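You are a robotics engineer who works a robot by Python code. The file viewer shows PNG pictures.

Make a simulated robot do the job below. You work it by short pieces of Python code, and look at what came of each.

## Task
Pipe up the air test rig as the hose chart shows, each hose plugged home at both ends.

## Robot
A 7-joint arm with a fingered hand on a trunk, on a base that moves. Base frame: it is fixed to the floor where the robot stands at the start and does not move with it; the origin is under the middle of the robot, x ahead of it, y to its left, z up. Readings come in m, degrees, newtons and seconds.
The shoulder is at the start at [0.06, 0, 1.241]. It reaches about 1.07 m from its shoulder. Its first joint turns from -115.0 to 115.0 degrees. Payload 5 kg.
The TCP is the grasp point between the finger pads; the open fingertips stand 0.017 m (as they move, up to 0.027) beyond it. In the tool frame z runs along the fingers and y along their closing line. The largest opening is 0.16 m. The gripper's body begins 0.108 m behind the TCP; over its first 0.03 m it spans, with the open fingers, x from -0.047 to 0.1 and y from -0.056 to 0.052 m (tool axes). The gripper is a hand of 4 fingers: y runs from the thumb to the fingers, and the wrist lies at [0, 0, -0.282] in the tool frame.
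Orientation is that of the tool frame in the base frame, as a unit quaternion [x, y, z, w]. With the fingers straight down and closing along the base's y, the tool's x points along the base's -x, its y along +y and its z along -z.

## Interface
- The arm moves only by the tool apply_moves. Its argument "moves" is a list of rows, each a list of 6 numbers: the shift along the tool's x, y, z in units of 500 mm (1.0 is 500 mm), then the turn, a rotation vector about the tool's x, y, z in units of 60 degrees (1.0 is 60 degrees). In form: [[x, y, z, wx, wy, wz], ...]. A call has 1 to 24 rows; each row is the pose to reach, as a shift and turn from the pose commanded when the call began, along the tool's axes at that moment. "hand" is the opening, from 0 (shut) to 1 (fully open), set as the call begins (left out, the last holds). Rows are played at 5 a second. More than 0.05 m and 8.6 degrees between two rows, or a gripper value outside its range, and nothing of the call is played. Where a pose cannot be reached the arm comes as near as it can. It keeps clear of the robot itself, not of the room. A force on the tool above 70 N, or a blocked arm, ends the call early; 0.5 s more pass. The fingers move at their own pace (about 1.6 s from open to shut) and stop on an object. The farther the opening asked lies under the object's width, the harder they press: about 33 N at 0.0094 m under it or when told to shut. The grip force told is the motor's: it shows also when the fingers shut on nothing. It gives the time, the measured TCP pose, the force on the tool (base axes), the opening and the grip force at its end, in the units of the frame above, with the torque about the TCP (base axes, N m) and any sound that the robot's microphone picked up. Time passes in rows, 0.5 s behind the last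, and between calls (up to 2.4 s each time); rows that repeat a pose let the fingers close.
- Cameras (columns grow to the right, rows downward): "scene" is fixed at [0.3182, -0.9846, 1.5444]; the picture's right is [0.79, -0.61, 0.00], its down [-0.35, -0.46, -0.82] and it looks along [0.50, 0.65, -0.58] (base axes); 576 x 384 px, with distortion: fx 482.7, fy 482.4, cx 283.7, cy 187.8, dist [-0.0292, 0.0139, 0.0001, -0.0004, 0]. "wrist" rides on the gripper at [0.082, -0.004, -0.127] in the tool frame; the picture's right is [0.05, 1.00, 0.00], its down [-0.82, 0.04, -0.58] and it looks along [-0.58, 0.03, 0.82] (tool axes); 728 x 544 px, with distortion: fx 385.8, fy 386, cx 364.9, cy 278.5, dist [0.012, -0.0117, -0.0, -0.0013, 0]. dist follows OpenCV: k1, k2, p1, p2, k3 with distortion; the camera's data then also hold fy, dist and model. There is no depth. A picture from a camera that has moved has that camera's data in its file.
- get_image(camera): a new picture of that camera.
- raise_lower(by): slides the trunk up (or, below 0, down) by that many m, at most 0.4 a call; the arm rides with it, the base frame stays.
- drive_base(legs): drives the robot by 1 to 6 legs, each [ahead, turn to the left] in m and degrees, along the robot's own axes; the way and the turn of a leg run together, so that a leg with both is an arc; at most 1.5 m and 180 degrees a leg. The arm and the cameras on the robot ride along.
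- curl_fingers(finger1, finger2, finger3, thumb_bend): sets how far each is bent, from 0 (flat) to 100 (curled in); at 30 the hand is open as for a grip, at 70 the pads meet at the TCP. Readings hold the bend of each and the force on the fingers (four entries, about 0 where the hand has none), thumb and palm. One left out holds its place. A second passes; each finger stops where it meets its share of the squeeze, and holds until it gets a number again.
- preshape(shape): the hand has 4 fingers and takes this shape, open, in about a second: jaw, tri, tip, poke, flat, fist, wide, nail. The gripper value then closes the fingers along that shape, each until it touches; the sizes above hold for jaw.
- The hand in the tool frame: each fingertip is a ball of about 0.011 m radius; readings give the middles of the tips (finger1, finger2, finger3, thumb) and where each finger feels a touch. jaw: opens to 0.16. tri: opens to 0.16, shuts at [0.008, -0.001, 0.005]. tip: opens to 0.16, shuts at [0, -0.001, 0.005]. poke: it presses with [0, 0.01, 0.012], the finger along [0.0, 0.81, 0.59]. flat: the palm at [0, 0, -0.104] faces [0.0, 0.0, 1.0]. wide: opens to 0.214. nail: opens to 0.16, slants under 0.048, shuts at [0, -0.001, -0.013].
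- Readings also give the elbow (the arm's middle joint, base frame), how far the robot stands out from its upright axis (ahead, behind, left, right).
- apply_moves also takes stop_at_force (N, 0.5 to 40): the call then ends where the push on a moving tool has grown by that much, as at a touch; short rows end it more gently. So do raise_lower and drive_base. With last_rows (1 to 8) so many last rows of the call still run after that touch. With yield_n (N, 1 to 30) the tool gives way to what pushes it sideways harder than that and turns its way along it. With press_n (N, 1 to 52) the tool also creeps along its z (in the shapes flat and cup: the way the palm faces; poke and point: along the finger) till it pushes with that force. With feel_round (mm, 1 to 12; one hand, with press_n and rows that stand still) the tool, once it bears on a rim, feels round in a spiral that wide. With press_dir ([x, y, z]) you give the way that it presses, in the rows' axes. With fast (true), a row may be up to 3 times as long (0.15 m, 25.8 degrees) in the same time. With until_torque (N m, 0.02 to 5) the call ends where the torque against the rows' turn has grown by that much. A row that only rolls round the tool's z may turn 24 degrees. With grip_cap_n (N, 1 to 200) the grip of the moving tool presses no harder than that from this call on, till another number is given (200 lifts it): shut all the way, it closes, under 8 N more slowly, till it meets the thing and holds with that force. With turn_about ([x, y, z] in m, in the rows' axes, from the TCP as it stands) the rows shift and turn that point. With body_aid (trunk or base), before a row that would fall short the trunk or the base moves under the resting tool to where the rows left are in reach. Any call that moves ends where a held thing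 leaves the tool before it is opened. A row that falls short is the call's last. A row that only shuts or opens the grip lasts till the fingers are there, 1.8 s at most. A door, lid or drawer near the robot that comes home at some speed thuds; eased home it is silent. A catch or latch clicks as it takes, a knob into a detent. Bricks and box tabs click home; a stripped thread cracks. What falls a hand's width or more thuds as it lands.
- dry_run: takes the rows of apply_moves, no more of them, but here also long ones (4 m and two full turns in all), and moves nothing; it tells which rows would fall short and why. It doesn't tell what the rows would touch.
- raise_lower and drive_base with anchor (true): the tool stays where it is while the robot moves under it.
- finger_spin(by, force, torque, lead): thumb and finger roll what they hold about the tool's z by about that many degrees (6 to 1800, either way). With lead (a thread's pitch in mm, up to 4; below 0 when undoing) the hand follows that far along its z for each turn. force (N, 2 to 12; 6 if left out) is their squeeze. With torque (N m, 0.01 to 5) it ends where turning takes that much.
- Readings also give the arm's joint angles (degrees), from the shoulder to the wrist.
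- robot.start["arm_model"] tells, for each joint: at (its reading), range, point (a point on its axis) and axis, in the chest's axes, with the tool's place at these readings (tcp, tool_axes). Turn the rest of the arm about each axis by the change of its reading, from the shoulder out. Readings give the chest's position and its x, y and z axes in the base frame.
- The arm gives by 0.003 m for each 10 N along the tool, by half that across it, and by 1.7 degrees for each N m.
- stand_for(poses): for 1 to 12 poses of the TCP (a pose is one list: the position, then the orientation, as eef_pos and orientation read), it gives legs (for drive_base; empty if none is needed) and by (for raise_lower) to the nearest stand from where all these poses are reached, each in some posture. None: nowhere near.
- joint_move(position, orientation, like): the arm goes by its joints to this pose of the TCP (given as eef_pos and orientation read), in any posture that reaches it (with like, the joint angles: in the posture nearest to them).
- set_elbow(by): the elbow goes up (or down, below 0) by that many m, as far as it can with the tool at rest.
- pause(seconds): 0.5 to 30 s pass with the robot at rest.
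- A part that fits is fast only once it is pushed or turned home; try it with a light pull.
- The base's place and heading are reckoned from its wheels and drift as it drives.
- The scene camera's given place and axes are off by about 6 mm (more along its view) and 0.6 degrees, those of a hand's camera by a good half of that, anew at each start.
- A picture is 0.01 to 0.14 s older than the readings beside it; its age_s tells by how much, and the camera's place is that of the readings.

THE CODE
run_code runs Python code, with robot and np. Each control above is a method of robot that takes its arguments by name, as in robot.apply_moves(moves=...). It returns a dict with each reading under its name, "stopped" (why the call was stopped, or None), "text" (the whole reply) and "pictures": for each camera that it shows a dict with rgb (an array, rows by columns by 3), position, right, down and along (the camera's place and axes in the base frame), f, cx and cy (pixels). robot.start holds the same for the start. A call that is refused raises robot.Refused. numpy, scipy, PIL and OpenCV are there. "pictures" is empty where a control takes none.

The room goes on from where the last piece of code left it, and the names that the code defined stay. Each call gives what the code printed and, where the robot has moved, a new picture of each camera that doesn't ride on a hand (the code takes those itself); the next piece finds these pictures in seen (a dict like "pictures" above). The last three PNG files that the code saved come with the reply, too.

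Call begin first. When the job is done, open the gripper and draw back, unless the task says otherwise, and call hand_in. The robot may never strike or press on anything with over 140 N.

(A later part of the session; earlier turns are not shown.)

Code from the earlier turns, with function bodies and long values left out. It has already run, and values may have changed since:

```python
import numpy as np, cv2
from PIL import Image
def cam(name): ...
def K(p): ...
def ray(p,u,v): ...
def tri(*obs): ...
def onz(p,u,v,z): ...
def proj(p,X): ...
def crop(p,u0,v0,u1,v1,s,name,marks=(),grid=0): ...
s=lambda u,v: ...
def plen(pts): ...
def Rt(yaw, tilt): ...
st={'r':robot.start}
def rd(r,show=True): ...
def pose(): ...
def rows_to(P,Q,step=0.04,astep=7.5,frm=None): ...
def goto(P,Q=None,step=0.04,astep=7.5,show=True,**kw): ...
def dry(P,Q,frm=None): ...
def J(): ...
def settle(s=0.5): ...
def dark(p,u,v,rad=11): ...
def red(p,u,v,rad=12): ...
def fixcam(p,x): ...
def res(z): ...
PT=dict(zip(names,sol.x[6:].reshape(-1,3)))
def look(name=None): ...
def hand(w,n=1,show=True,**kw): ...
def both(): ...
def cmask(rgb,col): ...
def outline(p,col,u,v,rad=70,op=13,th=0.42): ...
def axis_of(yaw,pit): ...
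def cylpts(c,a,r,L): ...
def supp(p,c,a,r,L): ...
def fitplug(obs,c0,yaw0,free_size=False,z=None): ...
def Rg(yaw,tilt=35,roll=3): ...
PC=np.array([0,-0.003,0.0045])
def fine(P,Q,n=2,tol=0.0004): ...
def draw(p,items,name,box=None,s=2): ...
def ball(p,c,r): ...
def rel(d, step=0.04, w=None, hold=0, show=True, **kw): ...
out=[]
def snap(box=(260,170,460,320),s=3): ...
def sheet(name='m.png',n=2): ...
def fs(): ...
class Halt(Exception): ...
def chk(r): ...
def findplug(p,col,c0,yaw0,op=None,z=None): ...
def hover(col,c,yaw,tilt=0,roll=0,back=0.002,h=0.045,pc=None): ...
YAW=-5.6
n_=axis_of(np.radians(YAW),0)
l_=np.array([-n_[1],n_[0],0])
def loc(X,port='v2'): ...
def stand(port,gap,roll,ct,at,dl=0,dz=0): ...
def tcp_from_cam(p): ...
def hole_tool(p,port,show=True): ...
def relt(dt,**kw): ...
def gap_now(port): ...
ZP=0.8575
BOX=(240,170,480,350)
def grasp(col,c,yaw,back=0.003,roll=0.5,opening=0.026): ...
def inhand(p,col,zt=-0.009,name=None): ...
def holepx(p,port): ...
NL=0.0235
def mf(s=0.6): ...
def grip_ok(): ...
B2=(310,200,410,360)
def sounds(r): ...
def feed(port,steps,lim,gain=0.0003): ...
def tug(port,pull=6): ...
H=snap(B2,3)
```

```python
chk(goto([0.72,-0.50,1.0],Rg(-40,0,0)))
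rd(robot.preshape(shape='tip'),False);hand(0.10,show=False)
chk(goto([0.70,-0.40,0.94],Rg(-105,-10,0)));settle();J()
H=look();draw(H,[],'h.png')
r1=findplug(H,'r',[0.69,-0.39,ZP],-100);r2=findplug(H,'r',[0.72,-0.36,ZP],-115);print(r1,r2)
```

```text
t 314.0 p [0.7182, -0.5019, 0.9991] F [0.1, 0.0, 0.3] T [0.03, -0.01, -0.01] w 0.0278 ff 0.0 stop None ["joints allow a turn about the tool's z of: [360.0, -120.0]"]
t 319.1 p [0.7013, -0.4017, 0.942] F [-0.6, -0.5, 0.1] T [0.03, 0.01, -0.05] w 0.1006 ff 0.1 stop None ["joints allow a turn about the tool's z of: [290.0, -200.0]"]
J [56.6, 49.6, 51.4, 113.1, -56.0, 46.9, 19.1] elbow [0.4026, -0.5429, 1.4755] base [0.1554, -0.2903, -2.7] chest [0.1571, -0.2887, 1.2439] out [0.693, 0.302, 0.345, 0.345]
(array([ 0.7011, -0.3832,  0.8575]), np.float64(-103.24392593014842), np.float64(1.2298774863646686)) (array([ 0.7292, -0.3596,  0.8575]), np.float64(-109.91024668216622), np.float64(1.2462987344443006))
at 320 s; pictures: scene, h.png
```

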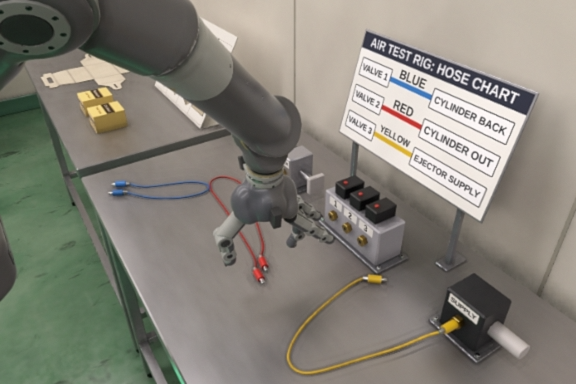

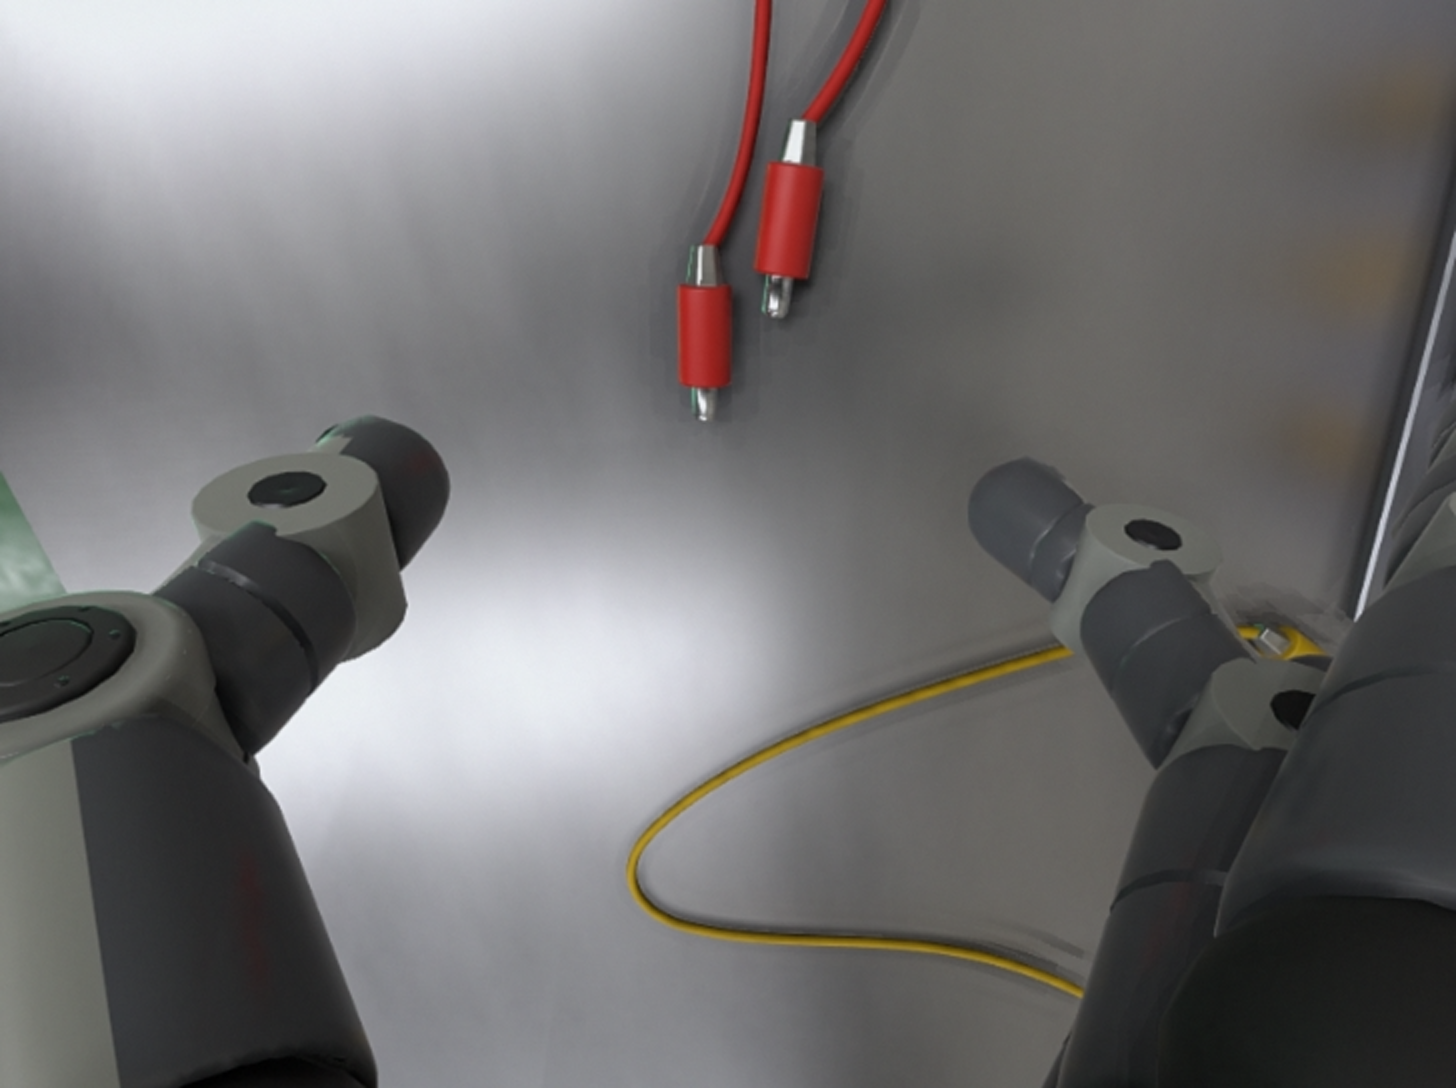

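```python
def tipgrasp(col,c,yaw,back=0.0,opening=0.024):
    hand(opening,show=False)
    c,yaw,H=hover(col,c,yaw,roll=0,back=back,h=0.045,pc=PC)
    c2,yaw2,e=findplug(H,col,c,yaw)
    p2,q2=tcp_from_cam(H);a=axis_of(np.radians(yaw2),0)
    d=(c2-a*back)-(p2+q2.apply(PC));d[2]=0
    print('corr',d,'yaw',round(yaw2-yaw,1),'rms',round(e,2))
    if np.linalg.norm(d)>0.006:raise Halt('plug not where expected')
    chk(rel(d+[0,0,-0.028],step=0.012,stop_at_force=4,show=False))
    r=rel([0,0,-0.018],step=0.0015,stop_at_force=3,show=False)
    r=rd(robot.apply_moves(moves=[[0]*6]*4,press_n=3));snap(BOX)
    if r['eef_pos'][2]>0.8715:
        sheet();raise Halt('stands too high')
    hand(0.0,n=3,grip_cap_n=10,show=False);fs()
    chk(rel([0,0,0.004],step=0.002,hold=1,show=False));settle();fs();snap(BOX)
    return c2,yaw2
def setdown(op=0.026,up=0.06):
    r=rel([0,0,-0.012],step=0.0015,stop_at_force=2.5,show=False);snap(BOX)
    hand(op,show=False);chk(rel([0,0,up],step=0.02,show=False))
tipgrasp('r',r1[0],r1[1],back=-0.007)
z=pose()[0][2]
chk(goto([0.61,-0.385,z],Rg(-103,0,0),step=0.01));fs()
setdown();sheet(n=3)
```

```text
plug [ 0.6997 -0.3844  0.8575] -102.8 rms 1.96
corr [0.0012 0.0002 0.    ] yaw -0.2 rms 1.66
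t 328.9 p [0.7027, -0.3904, 0.8685] F [-0.7, 0.5, 4.0] T [0.0, 0.07, 0.02] w 0.0256 ff 0.0 stop None ['mean force: [-0.02, -0.09, 2.28]', 'touch: [-, -, -, [-0.0012, -0.0269, 0.0194]]', "joints allow a turn about the tool's z of: [250.0, -210.0]"]
   w 0.0102 ff 10.0 [0.0, 7.6, 0.0, 0.0, 11.1, 0.1] bend [21.0, 69.0, 19.0, 68.0] tips [[0.0298, 0.1006, 0.0023], [-0.0004, 0.0142, 0.0056], [-0.0298, 0.1038, 0.0012], [0.0002, -0.016, 0.0044]] touch [None, [0.0004, 0.0068, 0.0084], None, [0.0007, -0.0095, 0.0112]]
   w 0.0093 ff 10.4 [0.0, 7.2, 0.1, 0.0, 7.3, 0.1] bend [27.0, 68.0, 27.0, 68.0] tips [[0.0304, 0.0944, 0.0046], [-0.0004, 0.0144, 0.0052], [-0.0302, 0.0939, 0.0036], [0.0002, -0.016, 0.0044]] touch [None, [0.0006, 0.0074, 0.0081], None, [-0.0002, -0.0072, 0.0085]]
t 334.8 p [0.6099, -0.3844, 0.8742] F [-0.4, 0.0, 0.3] T [-0.01, -0.01, -0.03] w 0.0093 ff 10.0 stop None ['touch: [-, [0.0, 0.0071, 0.0083], -, [0.0, -0.0072, 0.0078]]', "joints allow a turn about the tool's z of: [250.0, -220.0]"]
   w 0.0093 ff 10.0 [0.0, 7.1, 0.1, 0.0, 7.3, 0.0] bend [27.0, 68.0, 27.0, 68.0] tips [[0.0304, 0.0944, 0.0046], [-0.0004, 0.0144, 0.0052], [-0.0302, 0.0939, 0.0036], [0.0002, -0.016, 0.0044]] touch [None, [0.0, 0.0071, 0.0083], None, [0.0, -0.0072, 0.0078]]
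at 339 s; pictures: scene
```

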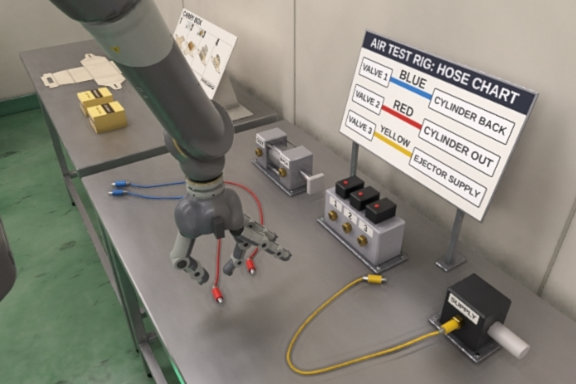

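```python
chk(goto([0.70,-0.375,0.94],Rg(-105,0,0)))
rd(robot.preshape(shape='nail'),False);hand(0.026,show=False);settle()
H=look('h.png')
S=cam('scene');c0=onz(S,251,266,ZP)+[0.012,0.03,0];print(c0)
c,yaw,e=findplug(H,'r',c0,-112);print(c,yaw,e)
H=grasp('r',c,yaw);ct,at=inhand(H,'r',name='i.png');J()
```

```text
t 340.2 p [0.6972, -0.3755, 0.9385] F [-0.5, -0.7, -0.1] T [0.05, 0.0, 0.03] w 0.0276 ff 0.1 stop None ["joints allow a turn about the tool's z of: [260.0, -210.0]"]
[ 0.7039 -0.3597  0.8575]
[ 0.7022 -0.3505  0.8575] -111.93258323560445 1.2612225133435264
plug [ 0.7026 -0.3523  0.8575] -111.2 rms 2.6
corr [-0.0006  0.0003  0.    ] yaw -0.2 rms 2.47
t 352.5 p [0.708, -0.3485, 0.8491] F [0.0, -0.4, 3.9] T [0.02, 0.05, 0.01] w 0.0268 ff 0.0 stop None ['mean force: [-0.29, -0.05, 2.97]', 'touch: [-, [0.0031, 0.0177, -0.0013], -, [-0.0003, -0.0264, -0.0024]]', "joints allow a turn about the tool's z of: [230.0, -220.0]"]
   w 0.0094 ff 5.7 [2.9, 4.7, 3.3, 0.1, 4.7, 0.0] bend [12.0, 73.0, 10.0, 57.0] tips [[0.0295, 0.1132, -0.0064], [-0.0008, 0.0143, -0.0117], [-0.0301, 0.1135, -0.0062], [-0.0007, -0.0185, -0.0141]] touch [[0.0299, 0.1138, 0.0027], [-0.0006, 0.0048, -0.0098], [-0.0298, 0.1132, 0.0029], [-0.0008, -0.0092, -0.0109]]
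   w 0.1283 ff 27.3 [0.0, 27.1, 0.0, 0.0, 27.7, 0.1] bend [2.0, 74.0, 0.0, 87.0] tips [[0.0299, 0.1233, -0.0131], [0.0, 0.0118, -0.0121], [-0.0308, 0.1261, -0.0152], [0.0, -0.0174, -0.0154]] touch [None, [0.0005, 0.0063, -0.0099], None, [0.0001, -0.0074, -0.0112]]
in hand [-0.004  -0.0022 -0.009 ] yaw -6.2 vmin,vmax,w 237.4 314.9 43.8
J [32.6, 51.7, 34.8, 111.7, -63.7, 39.3, 47.2] elbow [0.493, -0.4616, 1.4571] base [0.1554, -0.2903, -2.7] chest [0.1573, -0.2896, 1.2418] out [0.698, 0.302, 0.345, 0.345]
at 360 s; pictures: scene, h.png, m.png, i.png
```

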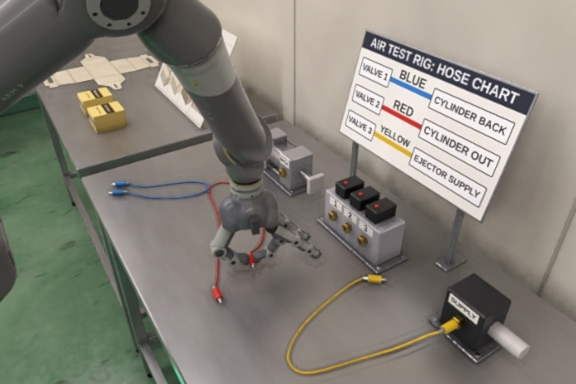

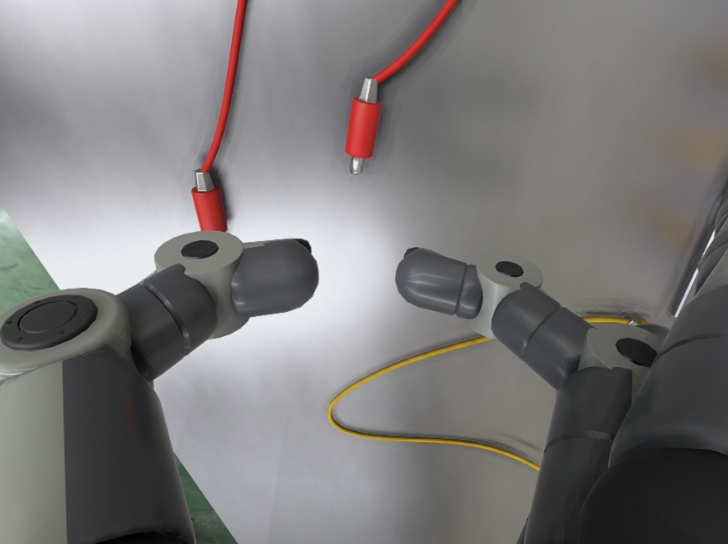

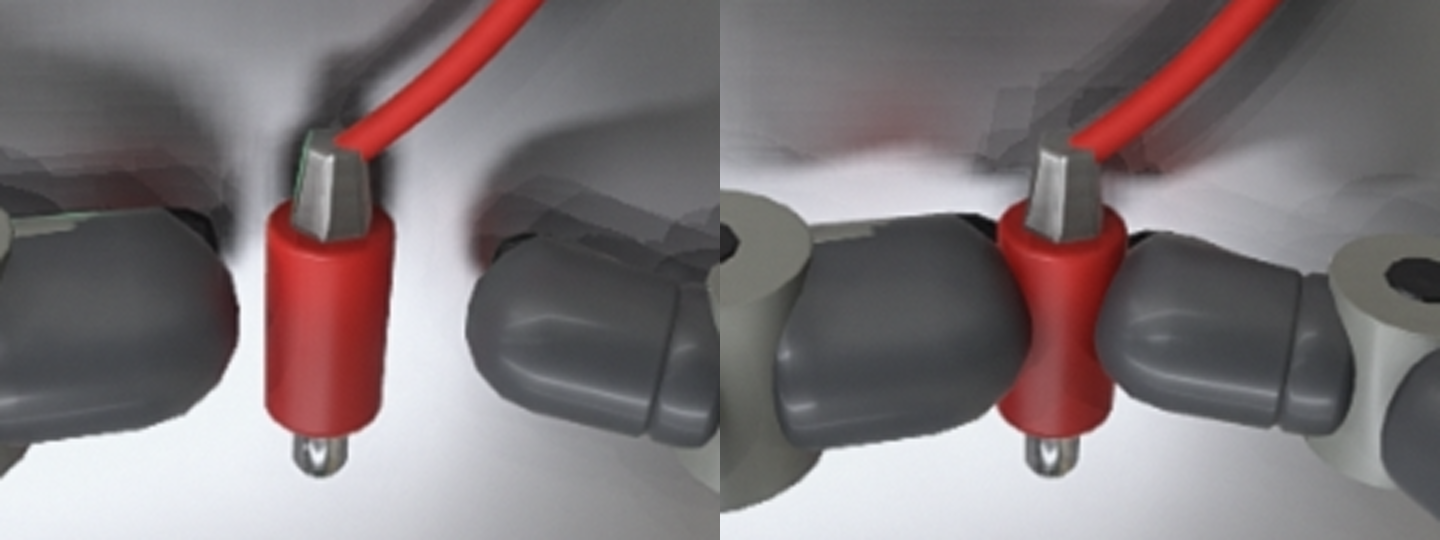

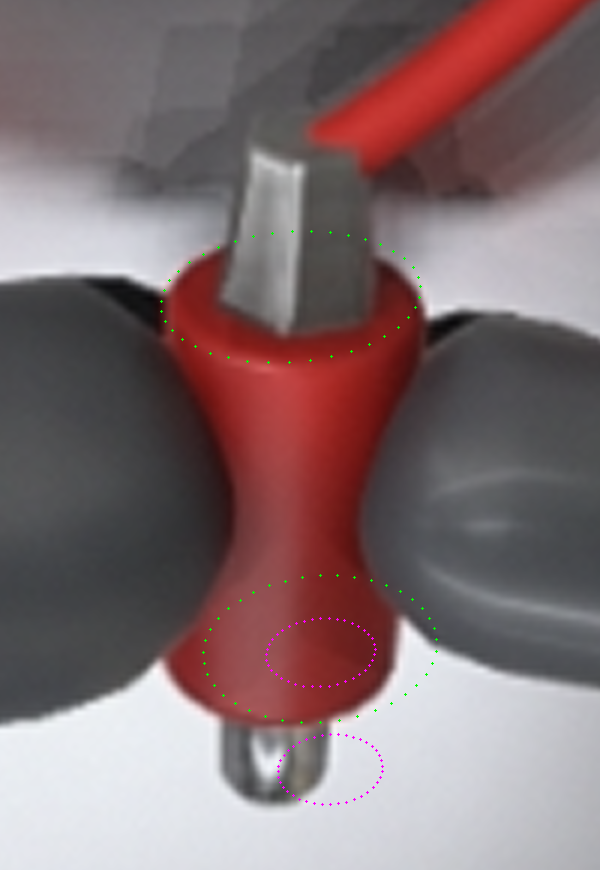

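```python
def cmask(rgb,col):
    c=rgb.astype(float);r,g,b=c[...,0],c[...,1],c[...,2]
    if col=='y':return (np.minimum(r,g*1.2)-b)/(r+g+b+30)*3
    if col=='r':return (r-np.maximum(g,b))/100*1.9
    if col=='b':return (b-r)/100*1.3
ct,at=inhand(H,'r')
S=cam('scene');print('sign corner',onz(S,200,128,0.87),'blue apex',onz(S,208,186,0.853))
chk(rel([0,0,0.06],step=0.02,show=False))
chk(goto([0.77,-0.18,1.12],Rg(-30,0,0),step=0.02,astep=5));settle();Image.fromarray(cam('scene')['rgb']).save('s.png')
chk(goto([0.84,0.0,0.99],Rg(YAW,0,0),step=0.015,astep=5))
P,Q=stand('out',0.05,5,ct,at);chk(goto(P,Q,step=0.015));settle();fs();J()
H=look();draw(H,[(np.array([PT['out']]),(0,255,0))],'h.png',s=1);ct,at=inhand(H,'r',name='i.png')
```

```text
in hand [-0.0046 -0.0034 -0.009 ] yaw -0.2 vmin,vmax,w 236.4 316.1 44.5
sign corner [0.8889 0.1633 0.87  ] blue apex [ 0.7682 -0.0877  0.853 ]
t 364.5 p [0.7689, -0.1819, 1.1212] F [-0.2, 0.0, 0.0] T [-0.02, 0.01, -0.02] w 0.1283 ff 27.0 stop None ['touch: [-, [-0.0002, 0.0066, -0.0099], -, [-0.0002, -0.0077, -0.0107]]', "joints allow a turn about the tool's z of: [230.0, -130.0]"]
t 368.8 p [0.8399, -0.0011, 0.9886] F [-0.7, 0.2, -0.6] T [0.03, -0.01, 0.02] w 0.1281 ff 27.2 stop None ['touch: [-, [-0.0004, 0.0054, -0.0102], -, [0.0004, -0.0082, -0.0118]]', "joints allow a turn about the tool's z of: [310.0, -110.0]"]
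t 370.7 p [0.8596, -0.0241, 0.8934] F [0.3, 0.1, -0.7] T [-0.07, -0.03, 0.0] w 0.1286 ff 27.0 stop None ['touch: [-, [0.0002, 0.0052, -0.01], -, [-0.0002, -0.0079, -0.011]]', "joints allow a turn about the tool's z of: [300.0, -110.0]"]
   w 0.1286 ff 26.9 [0.0, 26.8, 0.0, 0.0, 27.4, 0.0] bend [2.0, 74.0, 0.0, 87.0] tips [[0.0299, 0.1233, -0.0131], [0.0, 0.0118, -0.0121], [-0.0308, 0.1261, -0.0152], [0.0, -0.0174, -0.0154]] touch [None, [-0.0002, 0.0046, -0.0101], None, [-0.0001, -0.0071, -0.0108]]
J [3.5, 73.4, 52.3, 69.2, -73.6, 69.6, -55.6] elbow [0.5975, -0.3039, 1.3322] base [0.1554, -0.2903, -2.7] chest [0.1584, -0.2879, 1.2422] out [0.751, 0.302, 0.437, 0.345]
in hand [-0.0044 -0.0034 -0.009 ] yaw -0.1 vmin,vmax,w 235.6 315.6 45.0
at 371 s; pictures: scene, s.png, h.png, i.png
```

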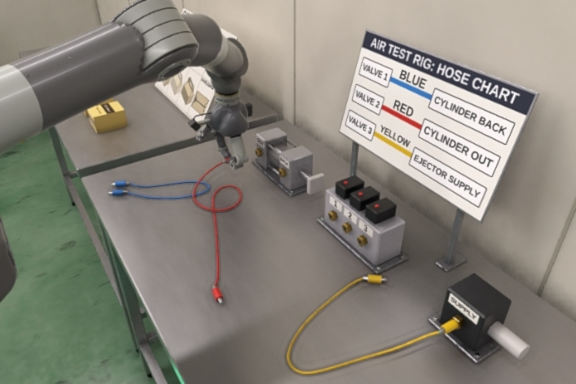

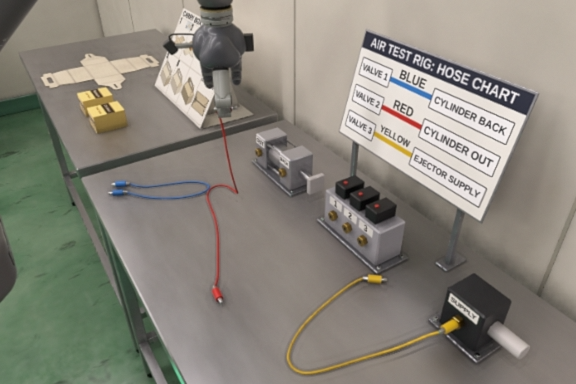

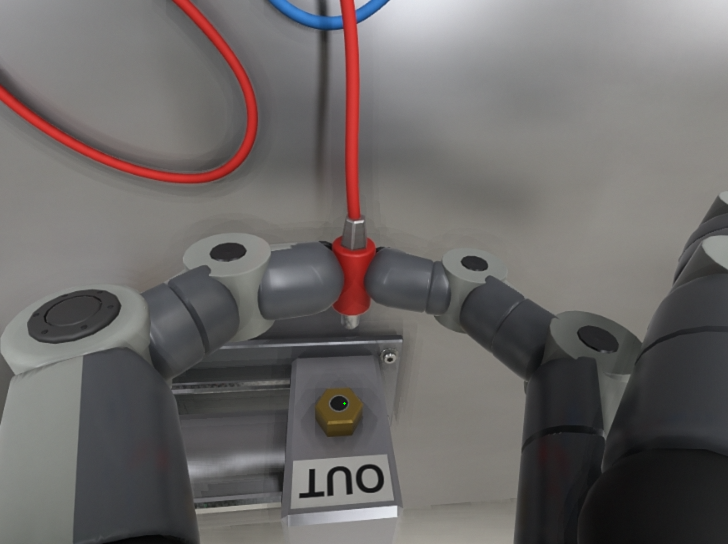

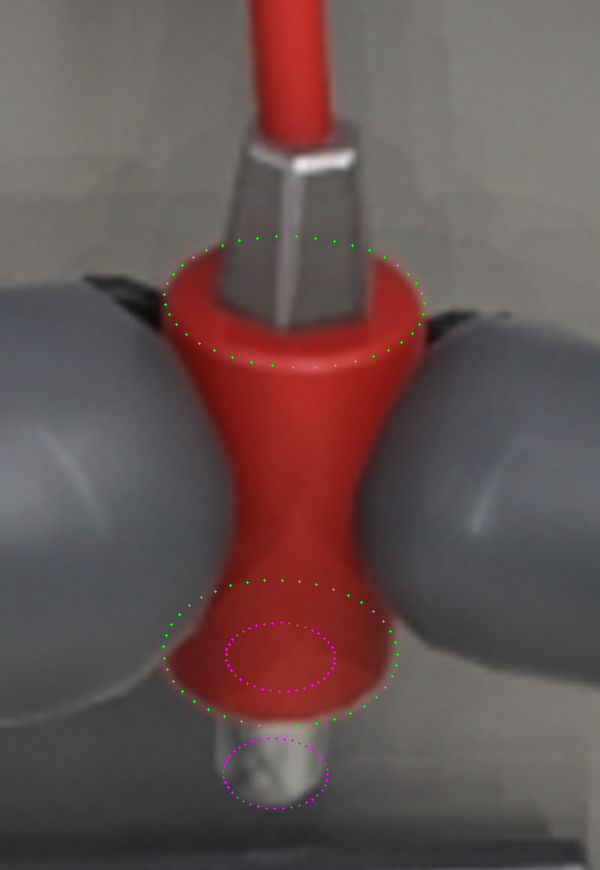

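```python
def align(port,col,roll,dzb=0.0):
    global ct,at
    P,Q=stand(port,0.018,roll,ct,at);chk(goto(P,Q,step=0.01,stop_at_force=4,show=False));settle()
    for g in(0.009,0.004,None):
        H=snap(B2,3);ct,at=inhand(H,col);X=hole_tool(H,port);d=X-(ct+at*NL)
        print('  off',d)
        if g is None:break
        if np.abs(d[1:]).max()>0.008:raise Halt('hole far off')
        k=1.0 if g>0.005 else 0.7
        chk(relt([d[0]+g,d[1]*k,(d[2]+dzb)*k],step=0.004,stop_at_force=3,show=False,hold=1));settle()
    return d
PT['out']=PT['out']+[0,-0.001,-0.0005]
d=align('out','r',5);sheet(n=3)
```

```text
in hand [-0.0044 -0.0033 -0.009 ] yaw -0.3 vmin,vmax,w 235.6 315.6 45.0
hole px [345.2 354.9] pred [349.  352.4] tool pred [-0.0448 -0.004  -0.0095] on ray [-0.045  -0.005  -0.0098]
  off [-0.0172 -0.0018 -0.0008]
in hand [-0.0044 -0.0034 -0.009 ] yaw -0.3 vmin,vmax,w 235.6 315.6 44.8
hole px [349.8 337.6] pred [352.7 339. ] tool pred [-0.0376 -0.0026 -0.0086] on ray [-0.0368 -0.0034 -0.0078]
  off [-0.0089 -0.0001  0.0012]
in hand [-0.0045 -0.0034 -0.009 ] yaw -0.1 vmin,vmax,w 235.6 315.9 45.0
hole px [351.2 331.5] pred [353.2 334.1] tool pred [-0.0323 -0.0018 -0.0093] on ray [-0.0321 -0.0029 -0.0091]
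  off [-0.0042  0.0005 -0.0001]
at 376 s; pictures: scene, m.png
```

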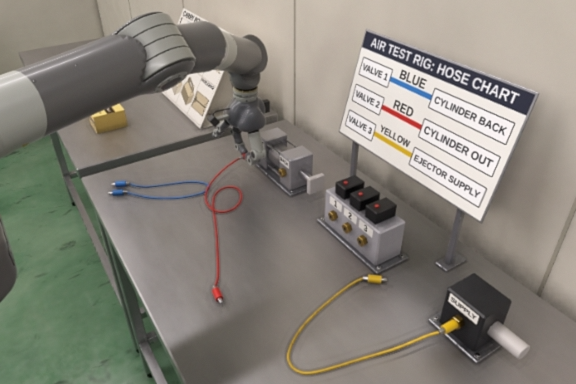

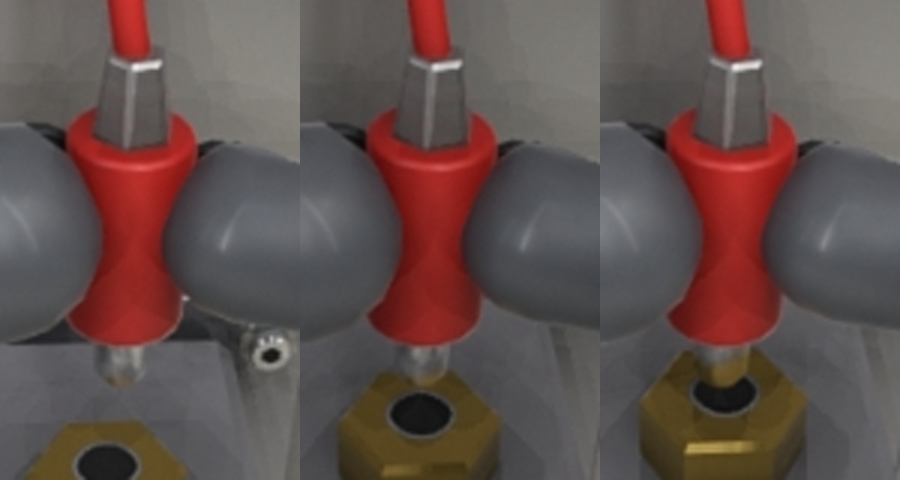

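```python
relt([-0.002,0.0003,0.0004],show=False,hold=1)
try:feed('out',[0.0015,0.0015]+[0.001]*10,8.0)
finally:sheet(n=4)
```

```text
gap 0.0007 F [-0.1  0.1 -0.2] ff 26.9 27.4 ([0.0001, 0.0056, -0.01], [0.0002, -0.0072, -0.0107]) [] 
gap -0.0009 F [-0.3  0.1 -0.7] ff 26.8 27.4 ([-0.0003, 0.0045, -0.0098], [0.0001, -0.0086, -0.0113]) [] 
gap -0.0017 F [-0.6  1.6 -1. ] ff 28.0 26.0 ([-0.0008, 0.0054, -0.0094], [0.0, -0.0077, -0.0109]) [] 
gap -0.0026 F [-2.9  0.8 -0.2] ff 27.5 26.7 ([-0.0007, 0.005, -0.0109], [0.0, -0.0084, -0.0107]) [] 
gap -0.0030 F [-3.7 -0.5  0.4] ff 27.3 27.6 ([0.0003, 0.0042, -0.0105], [-0.0006, -0.0079, -0.0107]) [] 
gap -0.0034 F [-4.9 -1.4  0.8] ff 27.2 28.5 ([0.0004, 0.0053, -0.0101], [0.0001, -0.008, -0.011]) [] 
gap -0.0039 F [-5.7 -1.2 -0.3] ff 27.6 28.2 ([0.0001, 0.0044, -0.0105], [0.0006, -0.0082, -0.0104]) [] 
gap -0.0051 F [-5.2 -0.4  0.2] ff 27.5 27.7 ([0.0001, 0.0047, -0.0097], [-0.0002, -0.0081, -0.0111]) [] 
gap -0.0051 F [-5.6 -0.1  0.2] ff 27.6 27.7 ([-0.0004, 0.0057, -0.011], [0.0006, -0.0076, -0.0117]) [] 
gap -0.0056 F [-7.9 -1.   1. ] ff 27.6 28.2 ([0.0002, 0.0051, -0.0095], [0.0001, -0.0076, -0.0107]) [] 
gap -0.0058 F [-8.9 -0.4  1.5] ff 27.7 28.1 ([-0.0005, 0.0047, -0.0101], [0.0003, -0.0076, -0.0108]) []
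at 390 s; pictures: scene, m.png
```

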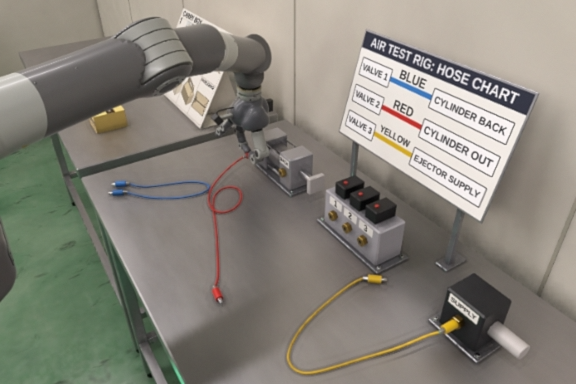

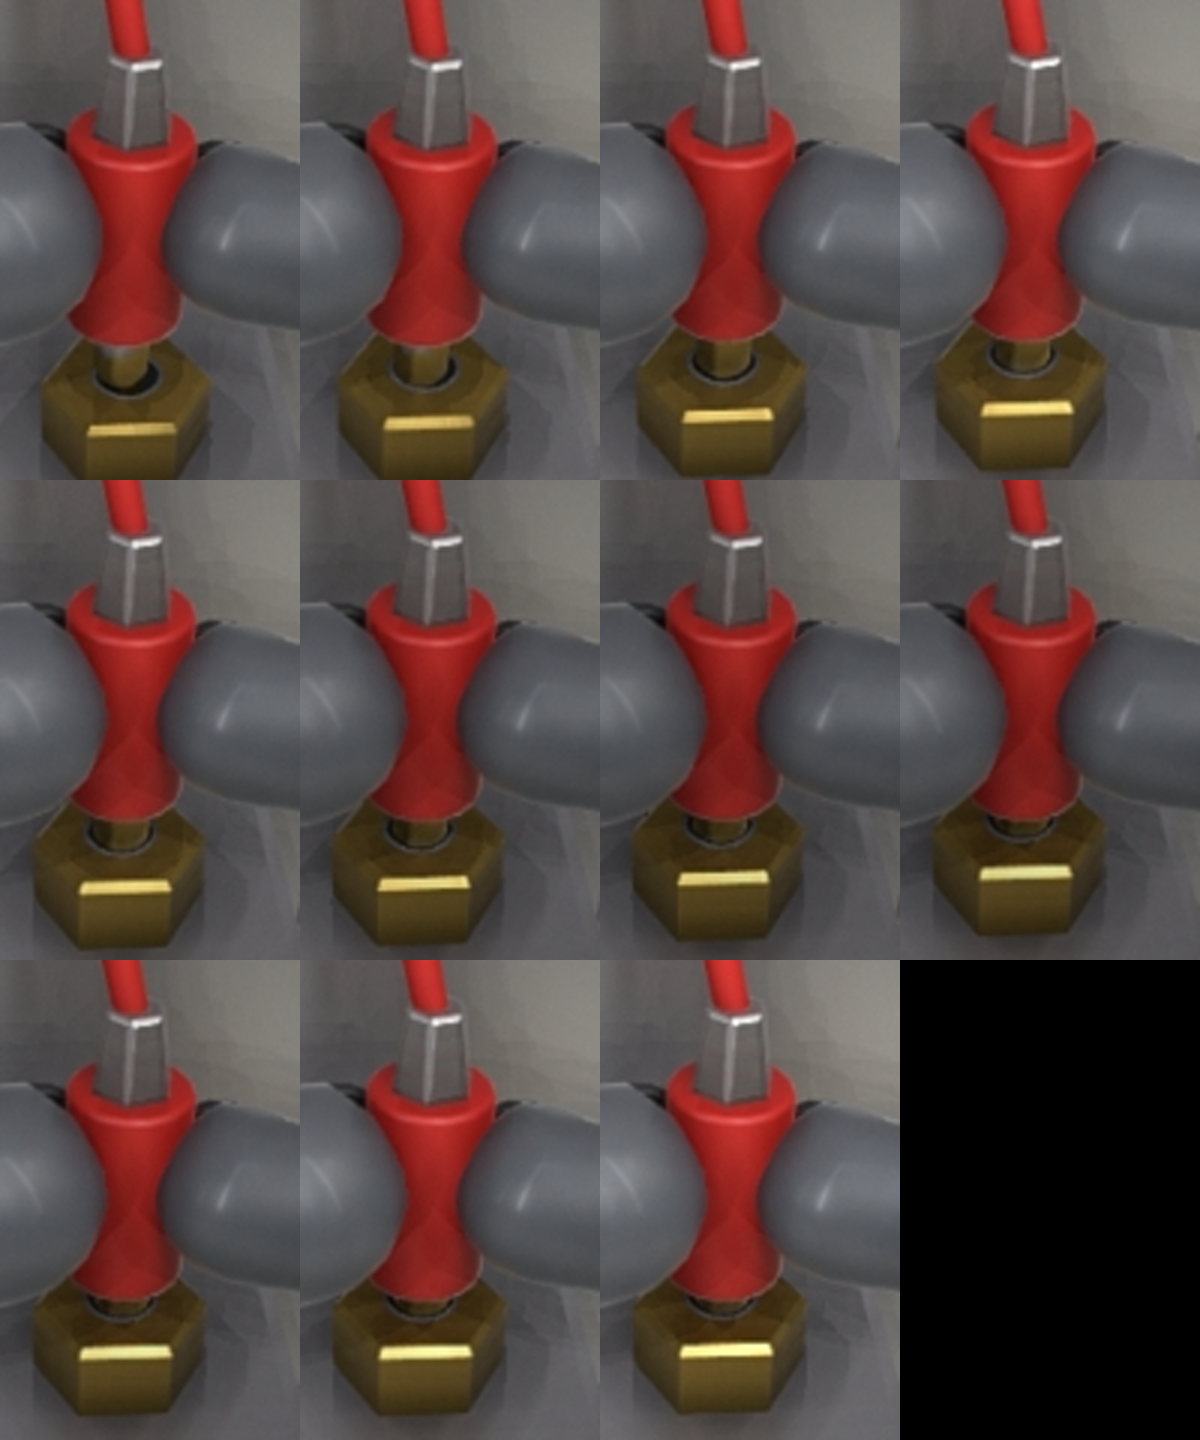

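```python
def feed(port,steps,lim,gain=0.0003,up=1.0,pics=True):
    F=mf();snd=[]
    for i,s in enumerate(steps):
        zt=-pose()[1].apply([0,0,1.]);tgt=np.array([zt@l_,zt[2]])*(up if -F[0]>2 else 0)
        E=F[1:]-tgt
        lat=np.clip(np.where(np.abs(E)>0.6,E*gain,0),-0.0006,0.0006)
        r=rel(n_*s+l_*lat[0]+[0,0,lat[1]],show=False,hold=1);snd=sounds(r);F=mf();snd+=sounds(st['r'])
        print('gap %.4f'%gap_now(port),'F',F.round(1),'ff',st['r']['finger forces'][:3],st['r']['finger forces'][4:],snd,r['stopped'] or '')
        if pics:snap(B2,3)
        grip_ok()
        if np.linalg.norm(F)>lim or snd:break
    return snd
try:
    snd=feed('out',[0.001]*14,21.0)
finally:sheet(n=4)
```

```text
gap -0.0068 F [-9.6 -0.2  1.8] ff [0.0, 27.9, 0.0] [28.0, 0.0] [] 
gap -0.0083 F [-11.   -0.6   1.5] ff [0.0, 27.8, 0.0] [28.1, 0.0] [] 
gap -0.0087 F [-13.9  -1.4   2.1] ff [0.0, 27.5, 0.0] [28.8, 0.0] [] 
gap -0.0075 F [-15.7  -0.8   1.1] ff [0.0, 27.8, 0.1] [28.6, 0.0] [] 
gap -0.0098 F [-12.   -0.1   1. ] ff [0.1, 28.1, 0.0] [27.9, 0.1] ['heard: snap']
at 397 s; pictures: scene, m.png
```

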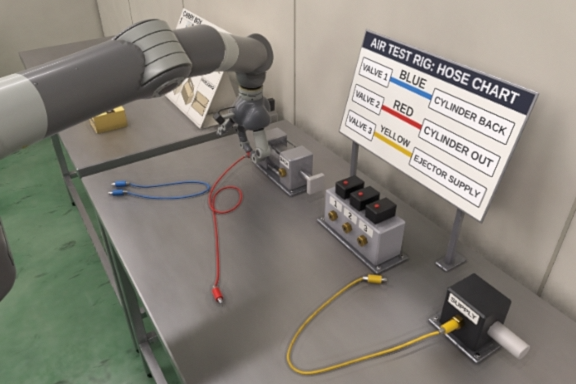

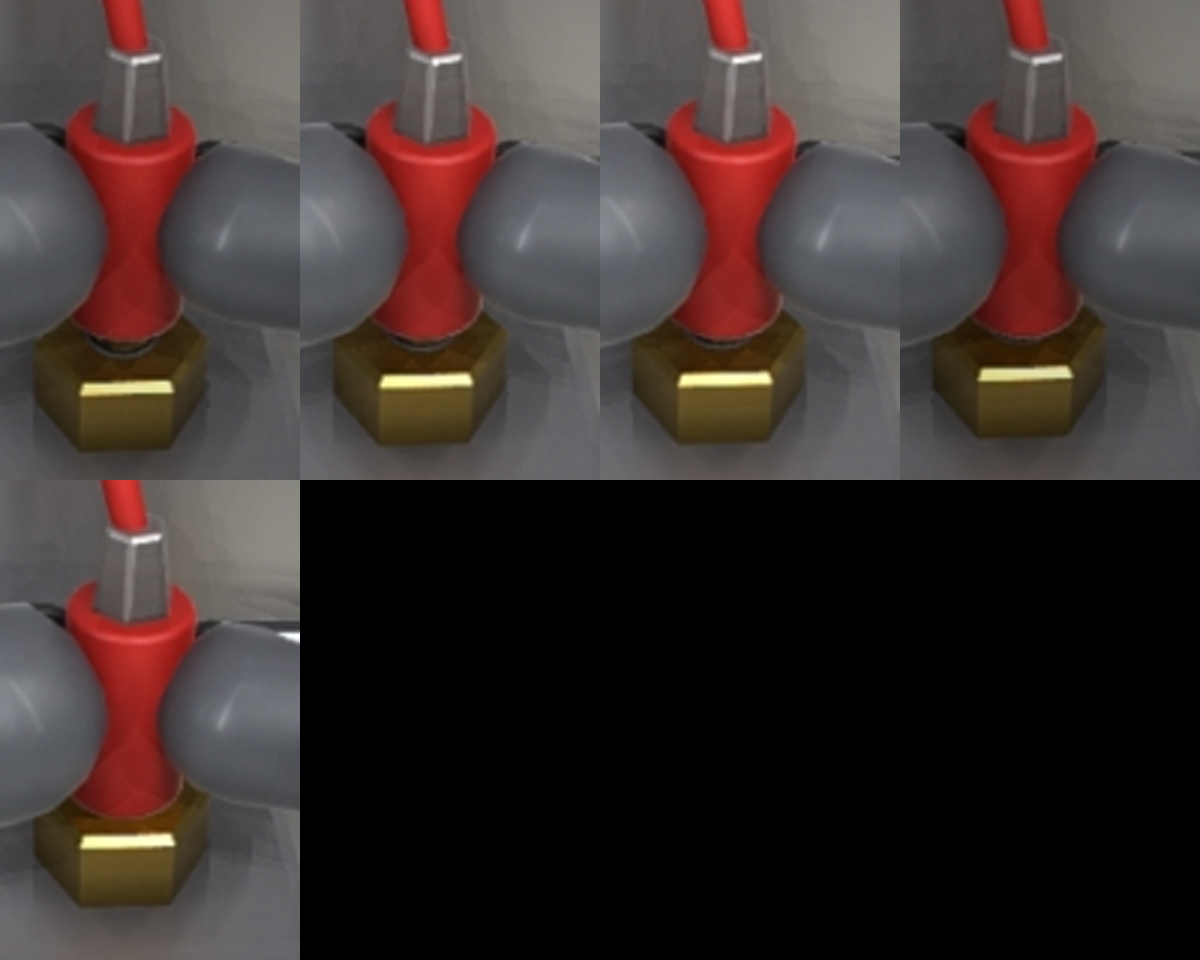

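```python
def finish(port,op=0.026):
    try:
        feed(port,[0.001]*3,16.0);tug(port)
        hand(op,show=False);snap(B2,3)
        chk(relt([0.004,0,-0.035],step=0.008,stop_at_force=4,show=False));snap(B2,3)
        chk(rel(-n_*0.03+[0,0,0.04],step=0.02));settle()
    finally:sheet(n=4)
    H=look();draw(H,[],'h.png',s=1)
finish('out')
```

```text
gap -0.0098 F [-11.3   0.1   1.6] ff [0.1, 28.0, 0.1] [27.8, 0.0] [] 
gap -0.0124 F [-12.1  -0.9   1.2] ff [0.0, 27.8, 0.0] [28.1, 0.0] [] 
gap -0.0126 F [-13.7   0.2  -0.1] ff [0.0, 28.0, 0.0] [27.0, 0.0] [] 
pull: gap -0.0109 F [ 7.7  4.9 -0.6]
rest: gap -0.0110 F [ 1.7  3.  -1.5]
t 414.8 p [0.8848, -0.0355, 0.9692] F [0.3, -0.2, -0.4] T [-0.01, -0.01, -0.02] w 0.0263 ff 0.0 stop None ["joints allow a turn about the tool's z of: [300.0, -110.0]"]
at 415 s; pictures: scene, m.png, h.png
```

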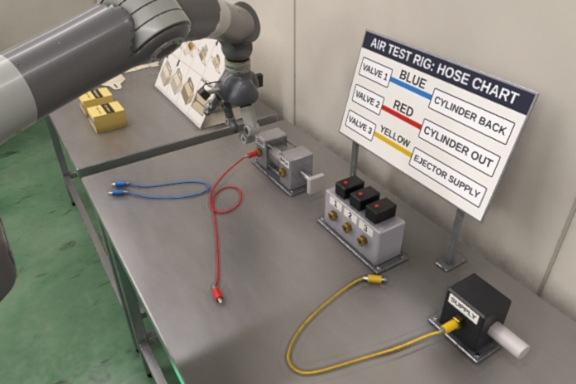

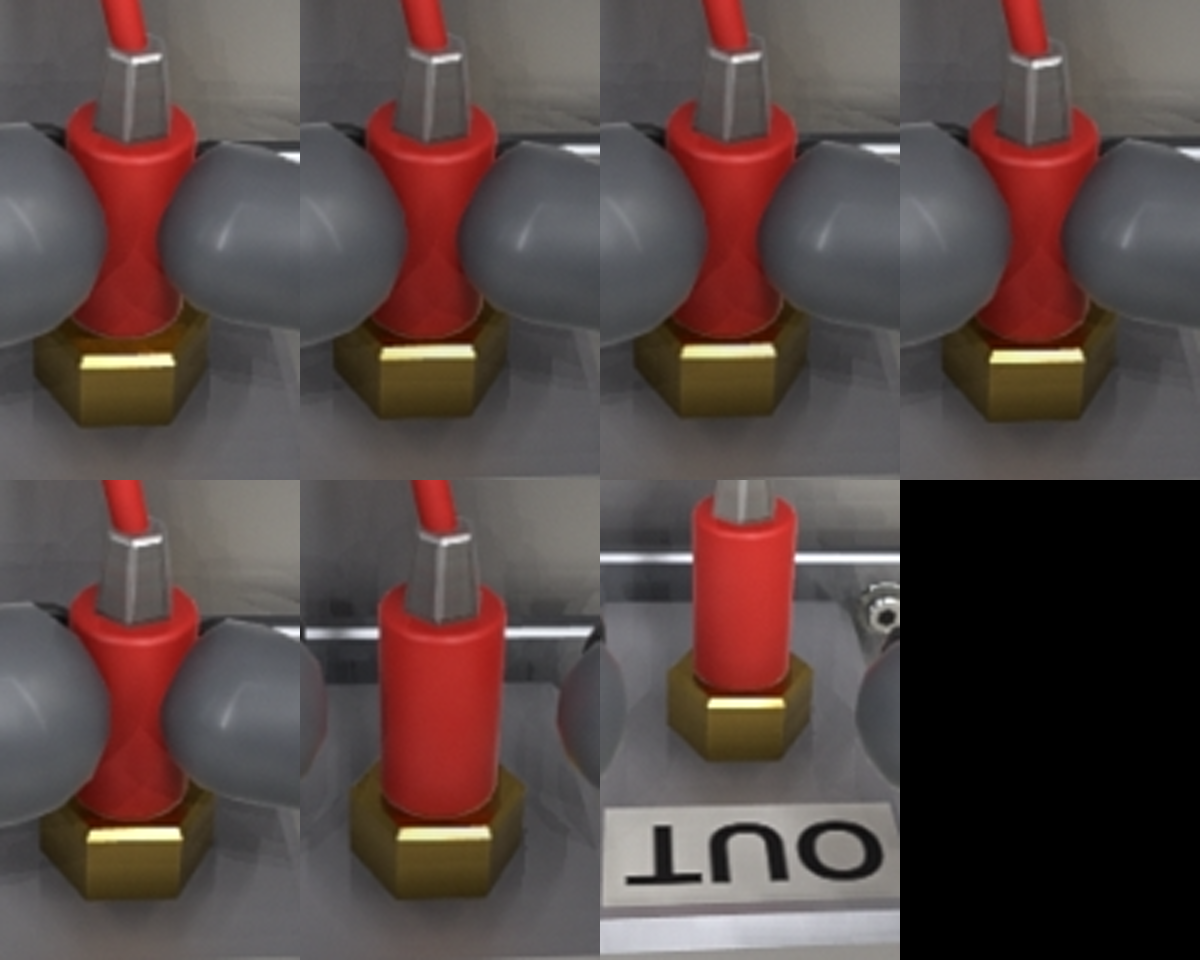

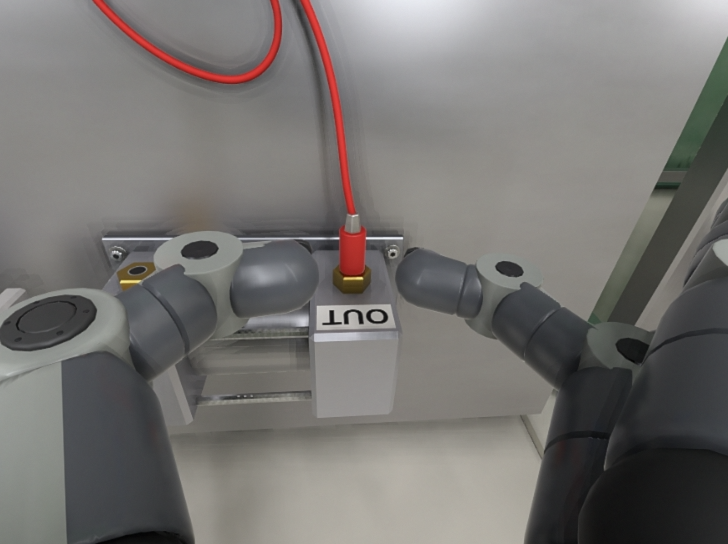

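```python
chk(goto([0.72,-0.03,1.02],Rg(-70,0,0)));J()
rd(robot.preshape(shape='tip'),False);hand(0.06,show=False)
chk(goto([0.64,0.0,1.0],Rg(-150,0,0)));J()
dry([0.58,0.075,0.94],Rg(-212,0,0))
chk(goto([0.58,0.075,0.94],Rg(-212,0,0)));J();settle()
H=look();draw(H,[],'h.png')
```

```text
t 417.5 p [0.7189, -0.0288, 1.0213] F [0.2, 0.1, 0.2] T [-0.01, -0.01, 0.0] w 0.0263 ff 0.0 stop None ["joints allow a turn about the tool's z of: [270.0, -190.0]"]
J [8.1, 47.8, 54.6, 98.5, -64.3, 68.7, 21.7] elbow [0.5179, -0.3161, 1.4857] base [0.1554, -0.2903, -2.7] chest [0.1574, -0.2882, 1.2431] out [0.693, 0.302, 0.389, 0.345]
t 423.8 p [0.6387, -0.0003, 0.9994] F [-0.2, -0.7, -0.4] T [0.01, -0.02, 0.01] w 0.0596 ff 0.0 stop None ["joints allow a turn about the tool's z of: [180.0, -290.0]"]
J [-0.9, 39.4, 46.2, 109.7, -53.0, 55.5, 110.3] elbow [0.4859, -0.2746, 1.5222] base [0.1554, -0.2903, -2.7] chest [0.1572, -0.2884, 1.2431] out [0.576, 0.302, 0.396, 0.345]
every row is in reach
fingertips at the last pose, as now bent (base frame): [[0.541, -0.045, 0.955], [0.56, 0.042, 0.936], [0.489, -0.014, 0.957], [0.604, 0.112, 0.938]]
t 426.0 p [0.5806, 0.0771, 0.942] F [-0.3, 0.5, -0.1] T [0.04, 0.02, -0.02] w 0.0596 ff 0.0 stop None ["joints allow a turn about the tool's z of: [100.0, -360.0]"]
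J [-31.8, 39.0, 19.9, 108.8, -31.6, 41.7, 173.1] elbow [0.4475, -0.1489, 1.5221] base [0.1554, -0.2903, -2.7] chest [0.1577, -0.288, 1.2443] out [0.507, 0.302, 0.471, 0.345]
at 426 s; pictures: scene, h.png
```

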